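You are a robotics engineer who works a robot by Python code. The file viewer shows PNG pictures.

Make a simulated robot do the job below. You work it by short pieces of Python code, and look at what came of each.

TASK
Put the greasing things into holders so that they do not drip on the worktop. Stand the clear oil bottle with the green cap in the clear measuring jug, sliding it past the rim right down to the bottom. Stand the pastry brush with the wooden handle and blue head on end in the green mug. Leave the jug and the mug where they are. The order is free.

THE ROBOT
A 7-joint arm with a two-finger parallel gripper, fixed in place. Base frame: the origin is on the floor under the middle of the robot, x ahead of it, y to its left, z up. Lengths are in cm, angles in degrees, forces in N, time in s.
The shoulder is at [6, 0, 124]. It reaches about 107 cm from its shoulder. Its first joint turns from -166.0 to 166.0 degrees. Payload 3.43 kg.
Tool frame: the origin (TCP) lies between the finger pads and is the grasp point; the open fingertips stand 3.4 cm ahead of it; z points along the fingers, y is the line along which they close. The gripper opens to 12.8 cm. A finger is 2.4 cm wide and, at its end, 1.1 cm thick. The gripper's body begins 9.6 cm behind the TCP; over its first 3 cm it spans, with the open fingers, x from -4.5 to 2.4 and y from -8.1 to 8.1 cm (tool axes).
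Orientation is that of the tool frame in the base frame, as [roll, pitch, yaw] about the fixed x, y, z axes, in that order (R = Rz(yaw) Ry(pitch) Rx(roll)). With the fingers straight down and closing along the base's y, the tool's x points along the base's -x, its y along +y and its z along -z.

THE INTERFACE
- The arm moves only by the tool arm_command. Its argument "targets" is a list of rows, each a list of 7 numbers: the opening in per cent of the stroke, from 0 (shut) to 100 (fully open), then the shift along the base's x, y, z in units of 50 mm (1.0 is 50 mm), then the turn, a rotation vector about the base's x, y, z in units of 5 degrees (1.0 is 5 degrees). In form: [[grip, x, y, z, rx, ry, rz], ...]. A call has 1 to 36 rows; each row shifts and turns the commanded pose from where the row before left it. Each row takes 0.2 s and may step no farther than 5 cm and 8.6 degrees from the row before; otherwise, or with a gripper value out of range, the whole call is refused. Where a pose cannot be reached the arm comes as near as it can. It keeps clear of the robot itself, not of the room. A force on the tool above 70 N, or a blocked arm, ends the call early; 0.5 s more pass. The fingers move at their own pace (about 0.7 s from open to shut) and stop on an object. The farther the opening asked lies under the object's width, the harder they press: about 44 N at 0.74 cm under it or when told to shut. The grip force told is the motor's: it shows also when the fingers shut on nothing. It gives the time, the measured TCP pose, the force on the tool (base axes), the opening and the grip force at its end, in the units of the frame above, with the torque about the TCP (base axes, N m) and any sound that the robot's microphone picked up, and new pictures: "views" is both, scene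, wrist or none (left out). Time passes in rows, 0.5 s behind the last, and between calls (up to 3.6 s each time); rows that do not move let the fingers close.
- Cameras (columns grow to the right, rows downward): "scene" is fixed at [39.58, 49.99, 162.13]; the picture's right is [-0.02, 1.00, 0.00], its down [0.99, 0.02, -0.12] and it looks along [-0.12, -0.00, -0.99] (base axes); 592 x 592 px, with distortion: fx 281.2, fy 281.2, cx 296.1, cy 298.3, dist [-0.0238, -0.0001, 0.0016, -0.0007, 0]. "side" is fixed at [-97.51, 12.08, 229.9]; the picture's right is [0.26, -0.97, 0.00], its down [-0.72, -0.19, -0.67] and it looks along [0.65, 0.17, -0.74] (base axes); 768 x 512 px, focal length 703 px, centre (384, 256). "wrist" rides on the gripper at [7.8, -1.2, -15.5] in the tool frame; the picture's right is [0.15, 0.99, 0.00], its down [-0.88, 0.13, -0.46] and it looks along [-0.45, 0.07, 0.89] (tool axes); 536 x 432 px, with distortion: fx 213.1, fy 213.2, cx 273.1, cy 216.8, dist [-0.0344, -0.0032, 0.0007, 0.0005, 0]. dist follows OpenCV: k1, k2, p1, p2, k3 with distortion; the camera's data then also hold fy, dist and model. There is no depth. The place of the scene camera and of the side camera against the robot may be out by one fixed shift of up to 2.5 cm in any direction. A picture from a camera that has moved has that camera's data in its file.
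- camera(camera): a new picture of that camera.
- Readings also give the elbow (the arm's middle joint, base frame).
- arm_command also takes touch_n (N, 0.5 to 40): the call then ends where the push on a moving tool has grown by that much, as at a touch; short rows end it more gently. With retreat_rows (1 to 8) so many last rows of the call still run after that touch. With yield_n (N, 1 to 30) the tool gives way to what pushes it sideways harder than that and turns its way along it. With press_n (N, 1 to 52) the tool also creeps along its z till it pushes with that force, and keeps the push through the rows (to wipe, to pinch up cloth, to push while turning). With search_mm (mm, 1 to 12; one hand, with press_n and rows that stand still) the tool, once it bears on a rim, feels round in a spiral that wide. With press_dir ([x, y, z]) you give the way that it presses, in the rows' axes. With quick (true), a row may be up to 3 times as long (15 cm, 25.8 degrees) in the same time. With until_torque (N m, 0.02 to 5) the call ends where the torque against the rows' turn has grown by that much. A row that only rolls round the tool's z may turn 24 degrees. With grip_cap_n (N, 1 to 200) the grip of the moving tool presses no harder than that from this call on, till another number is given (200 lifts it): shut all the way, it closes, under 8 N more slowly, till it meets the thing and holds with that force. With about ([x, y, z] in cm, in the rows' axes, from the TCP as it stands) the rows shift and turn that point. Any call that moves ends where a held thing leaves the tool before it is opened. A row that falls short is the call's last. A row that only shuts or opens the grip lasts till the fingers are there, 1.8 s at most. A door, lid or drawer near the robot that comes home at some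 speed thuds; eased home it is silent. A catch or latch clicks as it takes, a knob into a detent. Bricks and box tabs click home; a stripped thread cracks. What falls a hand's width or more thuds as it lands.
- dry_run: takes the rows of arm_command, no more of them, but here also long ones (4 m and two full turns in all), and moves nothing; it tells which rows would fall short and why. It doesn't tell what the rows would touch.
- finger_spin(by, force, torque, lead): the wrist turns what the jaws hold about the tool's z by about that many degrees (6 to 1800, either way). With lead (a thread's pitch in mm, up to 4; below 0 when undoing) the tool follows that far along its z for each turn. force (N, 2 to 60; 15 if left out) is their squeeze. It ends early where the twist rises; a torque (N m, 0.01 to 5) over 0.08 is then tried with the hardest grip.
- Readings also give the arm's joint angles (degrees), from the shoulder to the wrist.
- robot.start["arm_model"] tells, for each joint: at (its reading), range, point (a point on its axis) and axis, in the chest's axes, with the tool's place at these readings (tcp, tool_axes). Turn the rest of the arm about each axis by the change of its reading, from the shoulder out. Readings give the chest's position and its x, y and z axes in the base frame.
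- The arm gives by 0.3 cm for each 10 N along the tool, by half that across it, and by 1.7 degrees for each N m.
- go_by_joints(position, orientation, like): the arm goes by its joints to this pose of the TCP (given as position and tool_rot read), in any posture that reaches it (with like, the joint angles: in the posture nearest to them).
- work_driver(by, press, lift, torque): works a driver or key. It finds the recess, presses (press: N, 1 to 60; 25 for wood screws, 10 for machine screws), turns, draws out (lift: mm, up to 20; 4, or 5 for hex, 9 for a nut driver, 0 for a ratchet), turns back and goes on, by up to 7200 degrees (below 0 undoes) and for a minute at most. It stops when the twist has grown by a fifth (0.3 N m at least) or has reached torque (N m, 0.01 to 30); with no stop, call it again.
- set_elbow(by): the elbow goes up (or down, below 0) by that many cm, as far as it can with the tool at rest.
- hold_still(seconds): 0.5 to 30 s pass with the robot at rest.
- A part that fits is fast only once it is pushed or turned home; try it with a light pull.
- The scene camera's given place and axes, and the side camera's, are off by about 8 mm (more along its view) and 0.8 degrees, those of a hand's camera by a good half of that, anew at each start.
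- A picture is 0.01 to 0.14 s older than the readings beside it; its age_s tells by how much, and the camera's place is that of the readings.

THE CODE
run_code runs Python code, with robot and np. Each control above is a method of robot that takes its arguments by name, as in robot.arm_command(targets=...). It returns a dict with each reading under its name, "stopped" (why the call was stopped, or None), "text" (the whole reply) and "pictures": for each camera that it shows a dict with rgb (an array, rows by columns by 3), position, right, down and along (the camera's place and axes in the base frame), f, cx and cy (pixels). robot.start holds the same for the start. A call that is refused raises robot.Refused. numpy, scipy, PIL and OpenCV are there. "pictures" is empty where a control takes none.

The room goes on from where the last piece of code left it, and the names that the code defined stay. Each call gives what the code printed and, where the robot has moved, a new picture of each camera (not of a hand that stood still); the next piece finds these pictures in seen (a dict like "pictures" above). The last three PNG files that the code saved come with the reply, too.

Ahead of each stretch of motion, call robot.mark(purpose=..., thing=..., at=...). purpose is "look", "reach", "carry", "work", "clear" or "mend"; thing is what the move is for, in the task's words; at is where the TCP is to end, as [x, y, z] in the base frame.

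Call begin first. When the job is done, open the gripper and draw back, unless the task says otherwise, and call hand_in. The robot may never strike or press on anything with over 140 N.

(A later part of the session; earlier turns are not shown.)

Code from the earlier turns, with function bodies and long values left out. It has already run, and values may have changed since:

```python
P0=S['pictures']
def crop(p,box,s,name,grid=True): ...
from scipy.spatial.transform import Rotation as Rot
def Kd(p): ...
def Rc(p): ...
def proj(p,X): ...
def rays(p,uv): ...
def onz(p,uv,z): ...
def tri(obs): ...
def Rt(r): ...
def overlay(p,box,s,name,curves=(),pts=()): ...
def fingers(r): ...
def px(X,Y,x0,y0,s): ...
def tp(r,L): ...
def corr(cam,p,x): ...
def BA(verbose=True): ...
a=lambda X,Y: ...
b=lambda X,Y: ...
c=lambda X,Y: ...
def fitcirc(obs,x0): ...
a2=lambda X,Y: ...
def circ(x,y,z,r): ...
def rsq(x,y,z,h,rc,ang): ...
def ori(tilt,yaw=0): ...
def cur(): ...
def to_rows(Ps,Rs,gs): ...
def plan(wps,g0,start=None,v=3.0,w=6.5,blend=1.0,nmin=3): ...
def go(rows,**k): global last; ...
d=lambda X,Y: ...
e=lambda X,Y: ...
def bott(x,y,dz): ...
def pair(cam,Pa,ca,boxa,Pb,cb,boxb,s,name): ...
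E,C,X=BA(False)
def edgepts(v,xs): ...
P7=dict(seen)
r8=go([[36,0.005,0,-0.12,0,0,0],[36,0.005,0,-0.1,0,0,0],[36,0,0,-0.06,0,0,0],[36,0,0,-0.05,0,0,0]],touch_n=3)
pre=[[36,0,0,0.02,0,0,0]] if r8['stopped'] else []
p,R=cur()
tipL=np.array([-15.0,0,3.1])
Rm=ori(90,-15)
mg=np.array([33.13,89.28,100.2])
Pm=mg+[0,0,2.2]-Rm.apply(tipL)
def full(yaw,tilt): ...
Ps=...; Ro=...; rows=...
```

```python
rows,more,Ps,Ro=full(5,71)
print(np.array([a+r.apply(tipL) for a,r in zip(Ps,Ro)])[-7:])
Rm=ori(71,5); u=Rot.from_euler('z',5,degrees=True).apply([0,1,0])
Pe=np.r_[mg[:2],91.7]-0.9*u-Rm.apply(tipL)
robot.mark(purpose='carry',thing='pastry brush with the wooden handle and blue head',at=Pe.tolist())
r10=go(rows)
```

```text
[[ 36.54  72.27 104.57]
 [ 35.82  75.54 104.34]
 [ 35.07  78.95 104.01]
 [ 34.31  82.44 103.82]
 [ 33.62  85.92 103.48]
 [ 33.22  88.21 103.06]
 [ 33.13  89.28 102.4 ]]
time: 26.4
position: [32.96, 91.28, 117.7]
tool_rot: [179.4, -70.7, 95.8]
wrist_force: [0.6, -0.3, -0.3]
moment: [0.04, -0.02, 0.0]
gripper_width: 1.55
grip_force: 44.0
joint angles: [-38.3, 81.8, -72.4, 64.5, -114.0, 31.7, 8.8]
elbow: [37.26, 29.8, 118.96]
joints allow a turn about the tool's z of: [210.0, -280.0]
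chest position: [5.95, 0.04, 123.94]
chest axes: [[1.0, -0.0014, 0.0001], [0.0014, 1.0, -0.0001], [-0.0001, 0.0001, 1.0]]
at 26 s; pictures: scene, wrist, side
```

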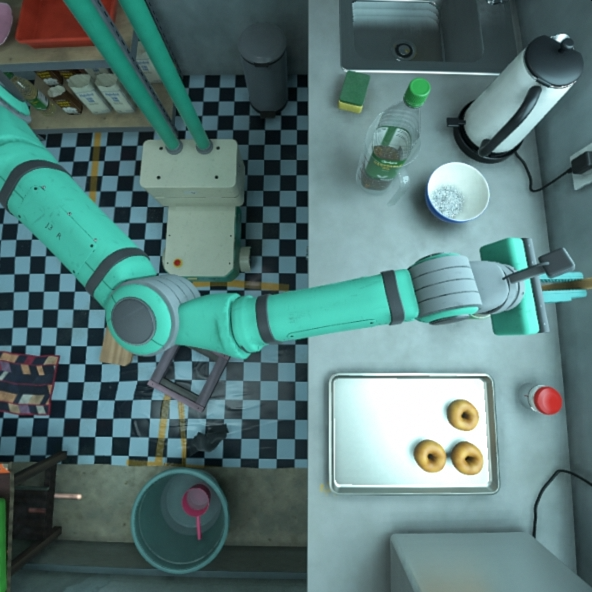

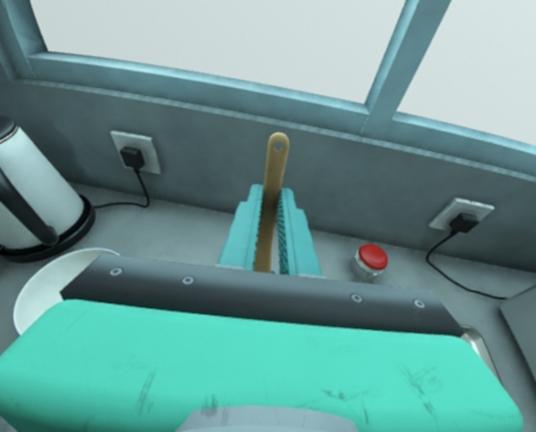

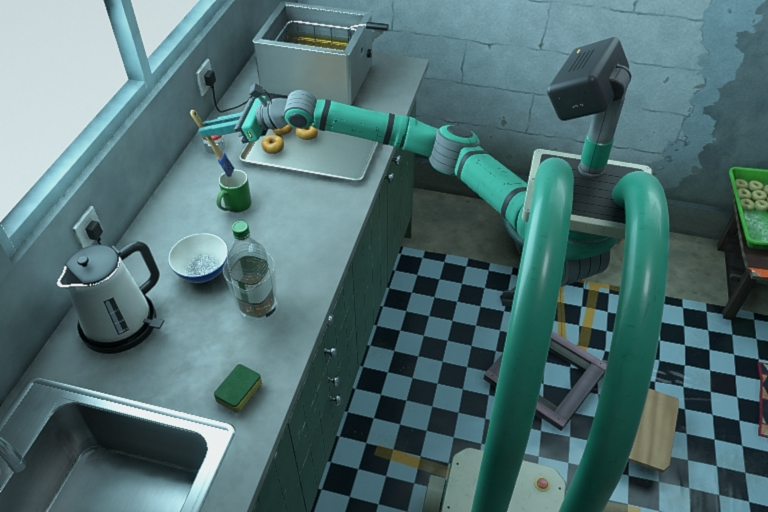

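```python
P10=dict(seen)
p,R=cur()
def brush(p,R): return [p+R.apply([[-15,1.8,3.1],[-15,-1.8,3.1],[-9.3,-1.8,3.1],[-9.3,1.8,3.1],[-15,1.8,3.1]]),p+R.apply([[-9.3,0,3.1],[6,0,3.25]])]
print(p+R.apply(tipL))
pair('side',P10,brush(p,R)+[circ(*mg,3.96)],(180,100,260,220),P10,[],(180,100,260,220),8,'a.png')
```

```text
[ 33.2   89.26 102.52]
at 26 s; pictures: a.png
```

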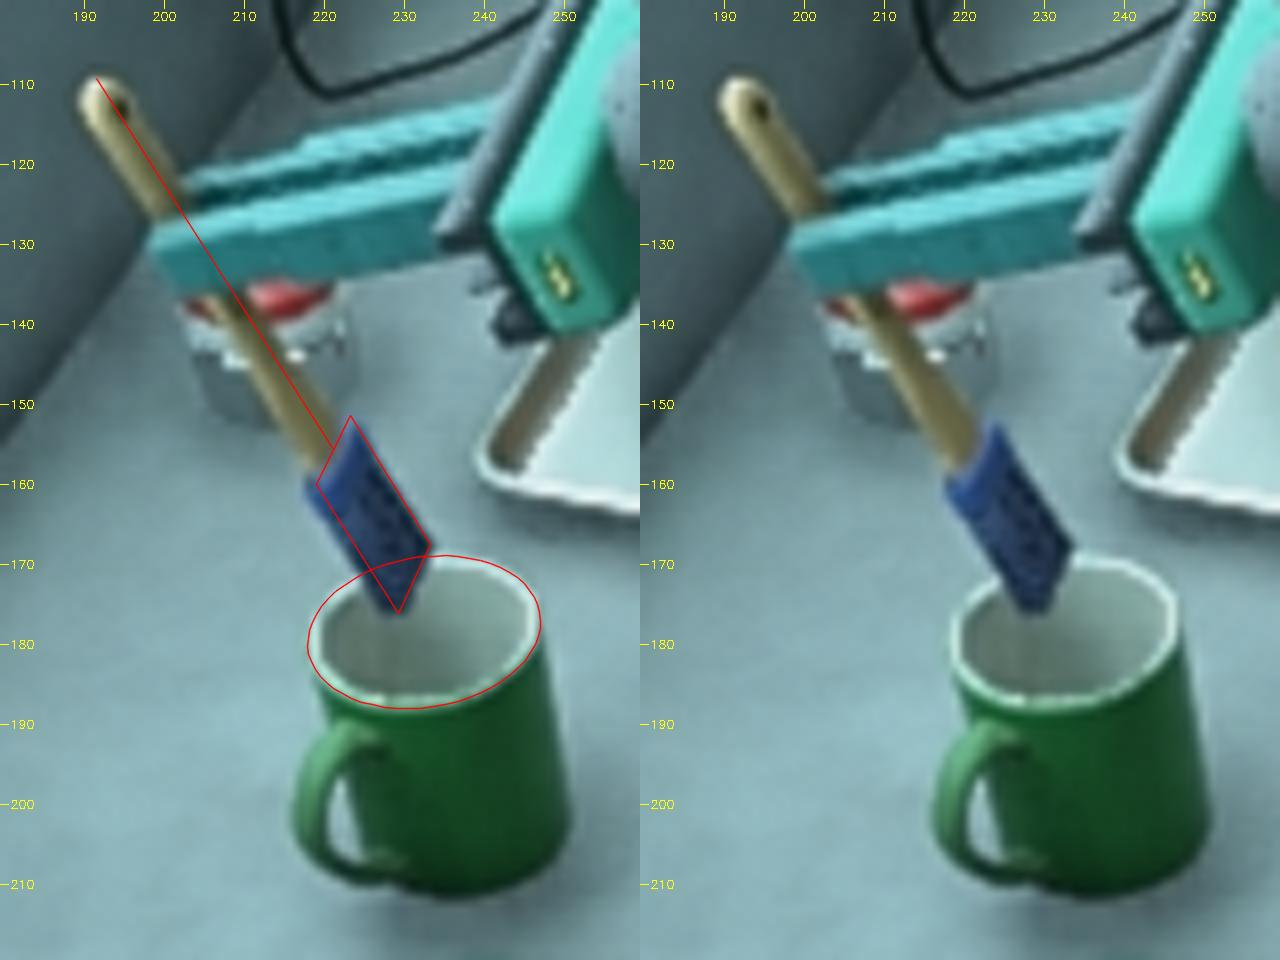

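```python
robot.mark(purpose='carry',thing='pastry brush with the wooden handle and blue head',at=Pe.tolist())
rows,Ps,Ro=plan([(p-1.15*u+[0,0,-8.6],R,0)],0,v=1.9)
r11=go(rows)
if r11['stopped'] is None and np.linalg.norm(r11['wrist_force'])<2:
    r12=go([[0,0,0,-0.07,0,0,0]]*3+[[0,0,0,-0.05,0,0,0]]*7,touch_n=2)
    p,R=cur(); print(p+R.apply(tipL))
```

```text
time: 28.4
position: [33.02, 90.25, 109.15]
tool_rot: [179.2, -70.5, 95.6]
wrist_force: [-0.2, -0.1, -0.3]
moment: [-0.03, 0.03, -0.05]
gripper_width: 1.55
grip_force: 43.7
joint angles: [-36.3, 74.8, -74.5, 66.7, -119.9, 27.4, 9.9]
elbow: [37.66, 28.0, 113.85]
joints allow a turn about the tool's z of: [220.0, -260.0]
chest position: [5.99, 0.04, 123.94]
chest axes: [[1.0, 0.0, 0.0001], [0.0, 1.0, -0.0001], [-0.0001, 0.0001, 1.0]]
time: 30.7
position: [33.02, 90.3, 106.9]
tool_rot: [179.1, -70.6, 95.8]
wrist_force: [0.3, -0.2, 1.7]
moment: [-0.03, -0.03, -0.01]
gripper_width: 1.55
grip_force: 44.1
joint angles: [-36.5, 73.3, -74.9, 66.1, -120.6, 26.1, 9.4]
elbow: [37.16, 28.23, 112.62]
joints allow a turn about the tool's z of: [220.0, -260.0]
chest position: [5.99, 0.04, 123.94]
chest axes: [[1.0, 0.0001, 0.0001], [-0.0001, 1.0, -0.0001], [-0.0001, 0.0001, 1.0]]
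stopped in row 9: the force on the tool changed by as much as was asked; the commanded pose now lies on the row's line, as far along as the tool got
[33.28 88.26 91.72]
at 31 s; pictures: scene, wrist, side
```

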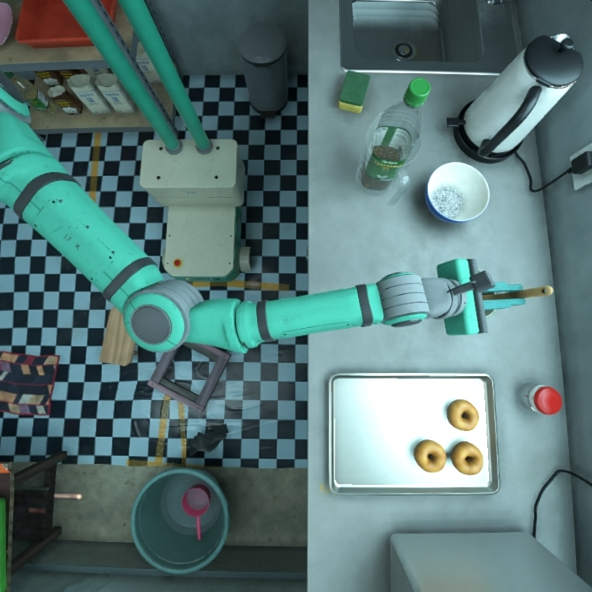

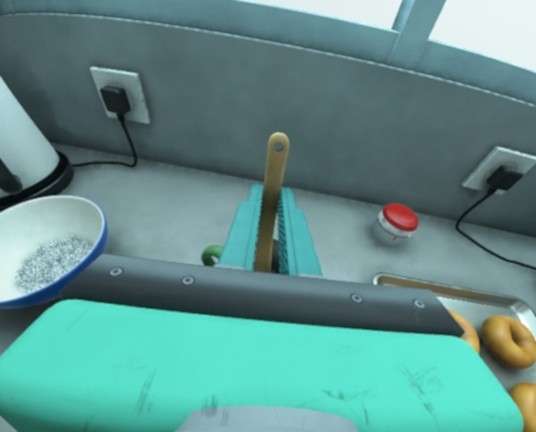

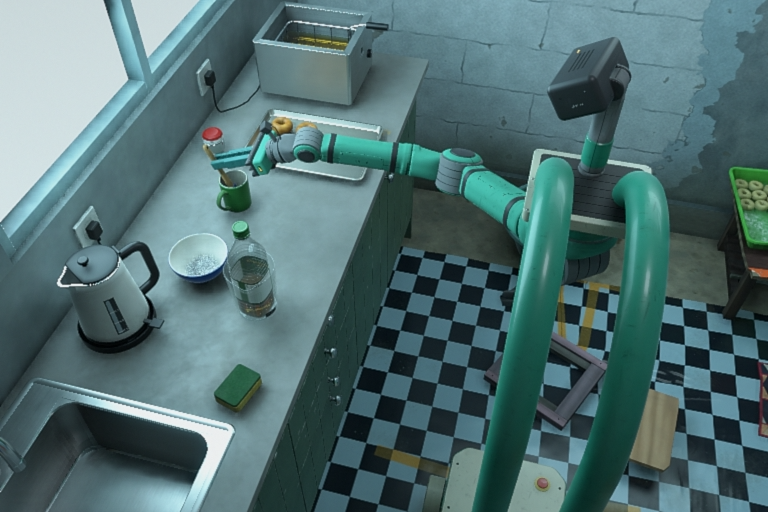

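```python
p,R=cur(); zt=R.apply([0,0,1])
end=p-17*zt+[0,0,5]
robot.mark(purpose='clear',thing='pastry brush with the wooden handle and blue head',at=end.tolist())
rows,Ps,Ro=plan([(p-5*zt,R,60),(end,R,100)],40,v=2.8)
r13=go([[40,0,0,0,0,0,0]]+rows)
```

```text
time: 33.4
position: [34.39, 74.22, 117.67]
tool_rot: [178.9, -71.0, 96.1]
wrist_force: [-0.6, 0.3, 0.0]
moment: [-0.02, -0.01, 0.03]
gripper_width: 12.76
grip_force: 0.1
joint angles: [-15.8, 73.5, -70.9, 99.8, -125.4, 42.6, 20.8]
elbow: [45.26, 14.97, 113.28]
joints allow a turn about the tool's z of: [210.0, -270.0]
chest position: [5.99, 0.04, 123.94]
chest axes: [[1.0, 0.0001, 0.0001], [-0.0001, 1.0, -0.0001], [-0.0001, 0.0001, 1.0]]
at 33 s; pictures: scene, wrist, side
```

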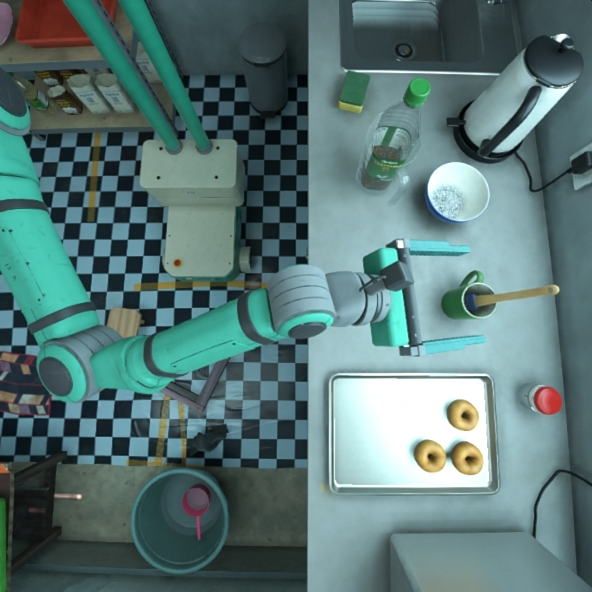

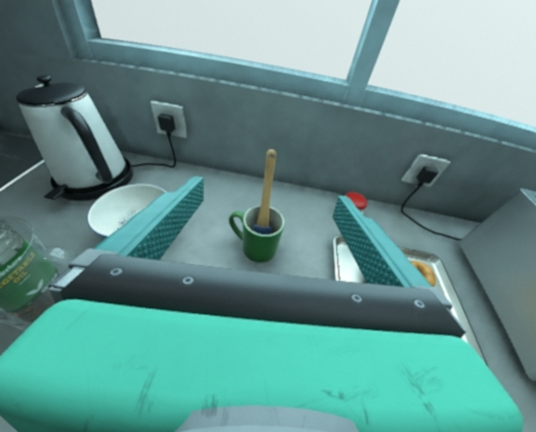

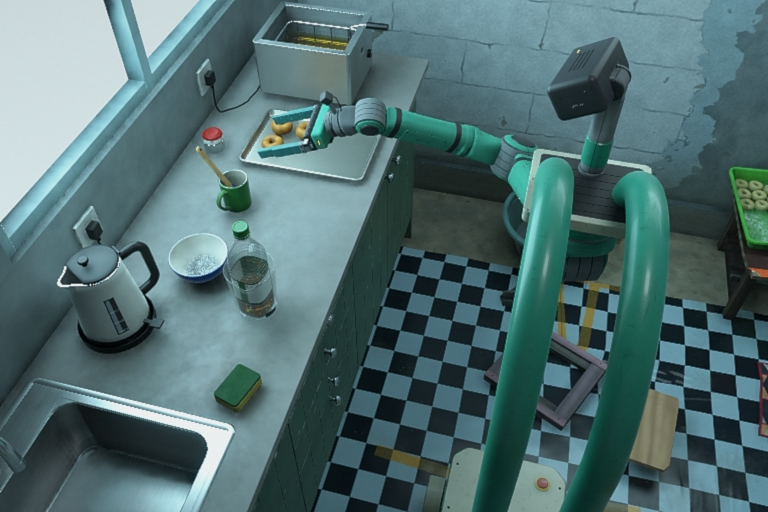

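```python
PF={k:robot.camera(camera=k)['pictures'][k] for k in ('scene','side')}
pair('scene',P0,[],(335,65,575,335),PF,[],(335,65,575,335),3,'a.png')
pair('side',P0,[],(160,130,310,330),PF,[],(160,130,310,330),5,'b.png')
print('cap',tri([(C['scene'],(420.3,87)),(C['side'],(239.7,226.5))]))
h=tri([(C['scene'],(557,289.5)),(C['side'],(197.5,148.5)),(corr('wrist',seen['wrist'],E),(272,150))]);print('handle end',h)
```

```text
cap (array([ -0.13,  70.29, 118.62]), [array([-0.58,  0.21]), array([-0.37, -0.19])])
handle end (array([ 32.09,  97.27, 110.2 ]), [array([-0.56, -1.34]), array([-0.67, -1.19]), array([0.41, 1.71])])
at 33 s; pictures: a.png, b.png
```

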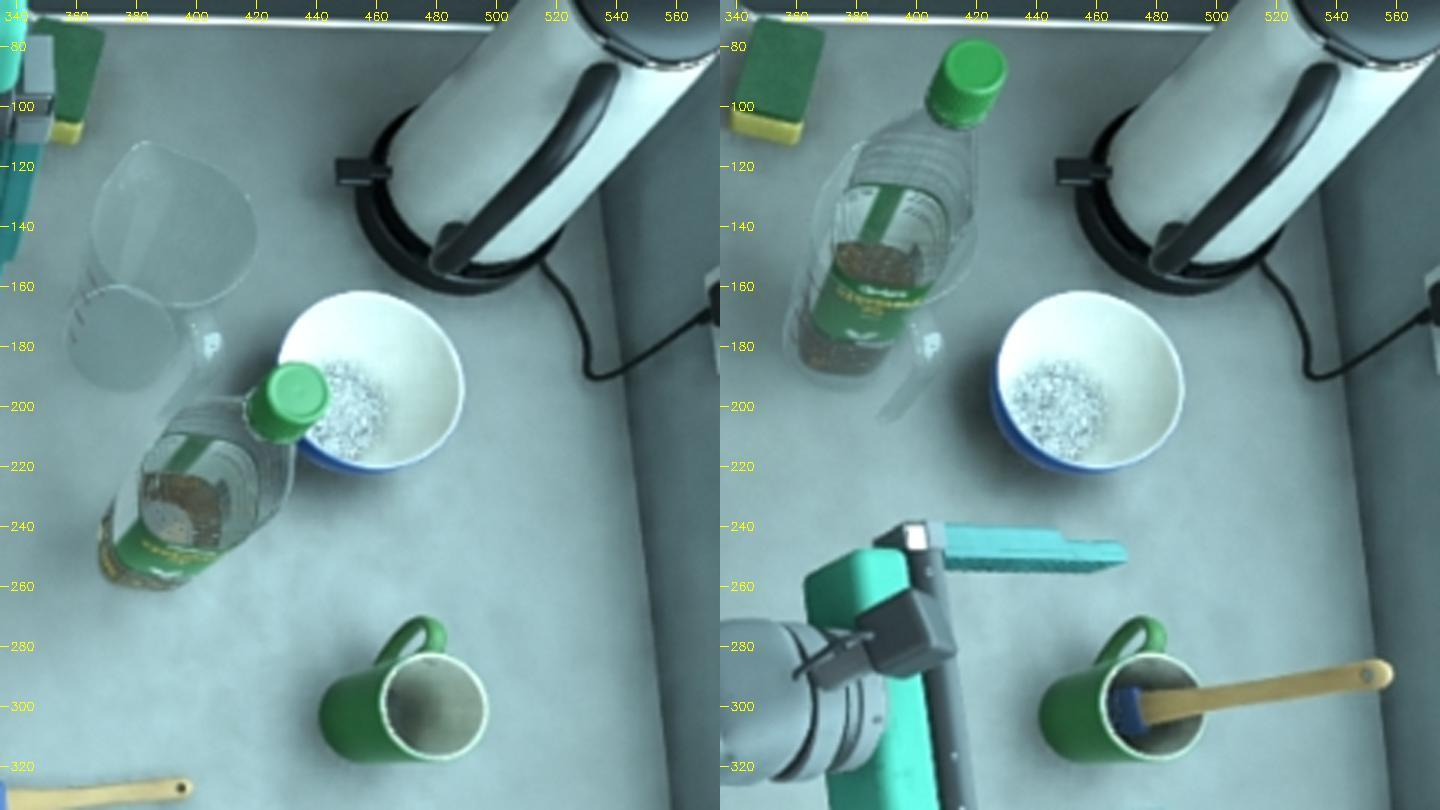

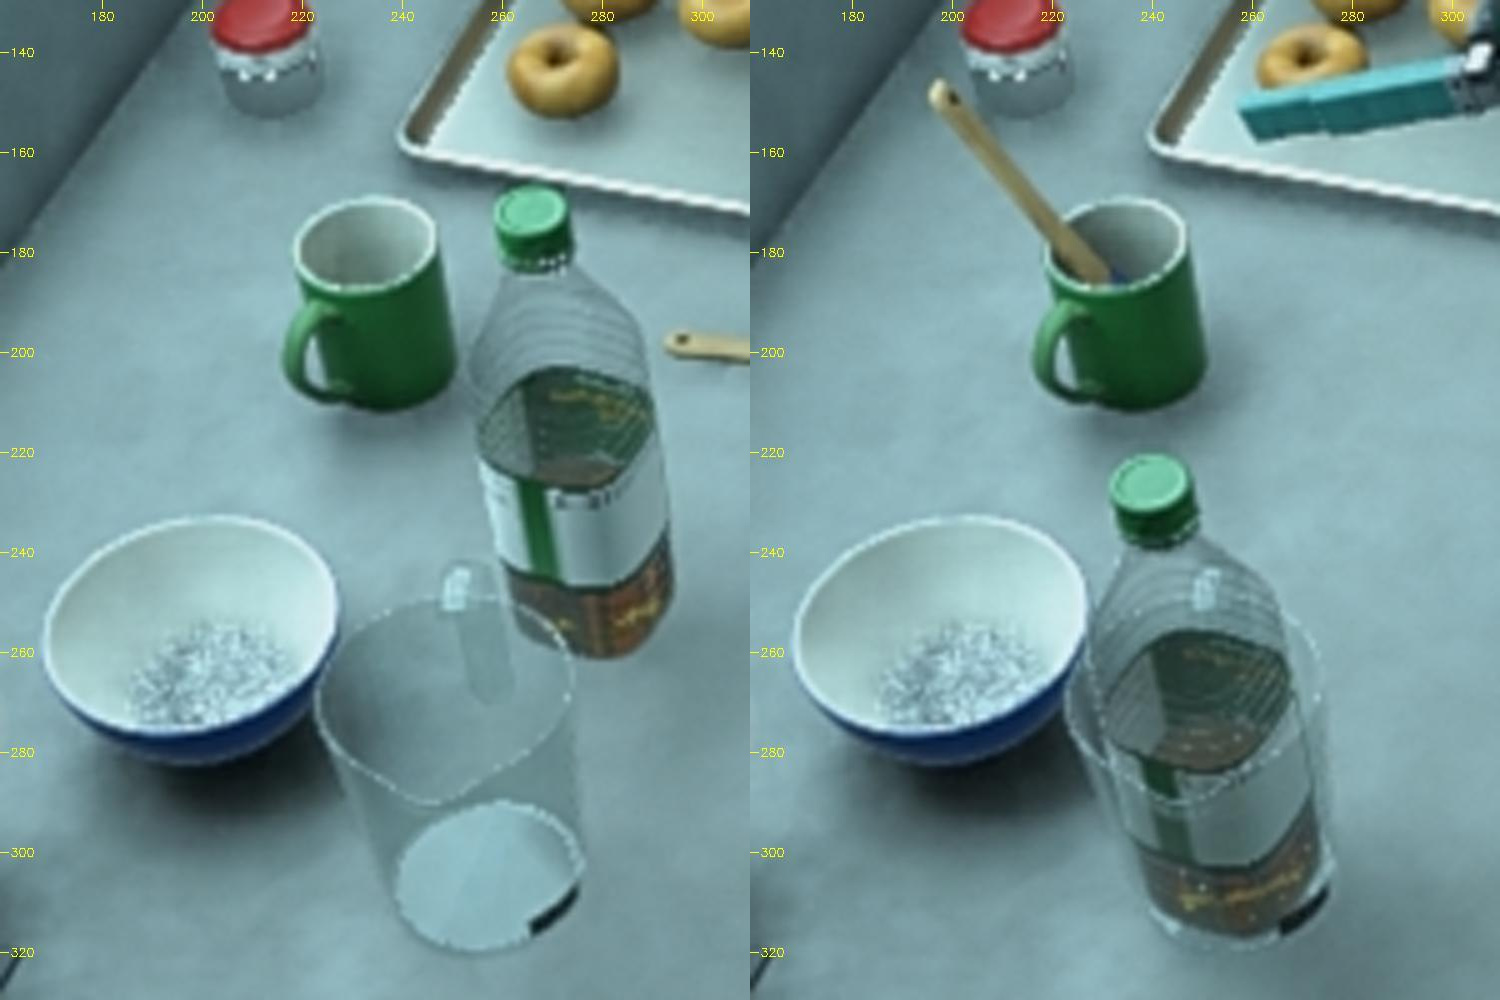

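Request:
hand_in()

```text
Handed in.
```

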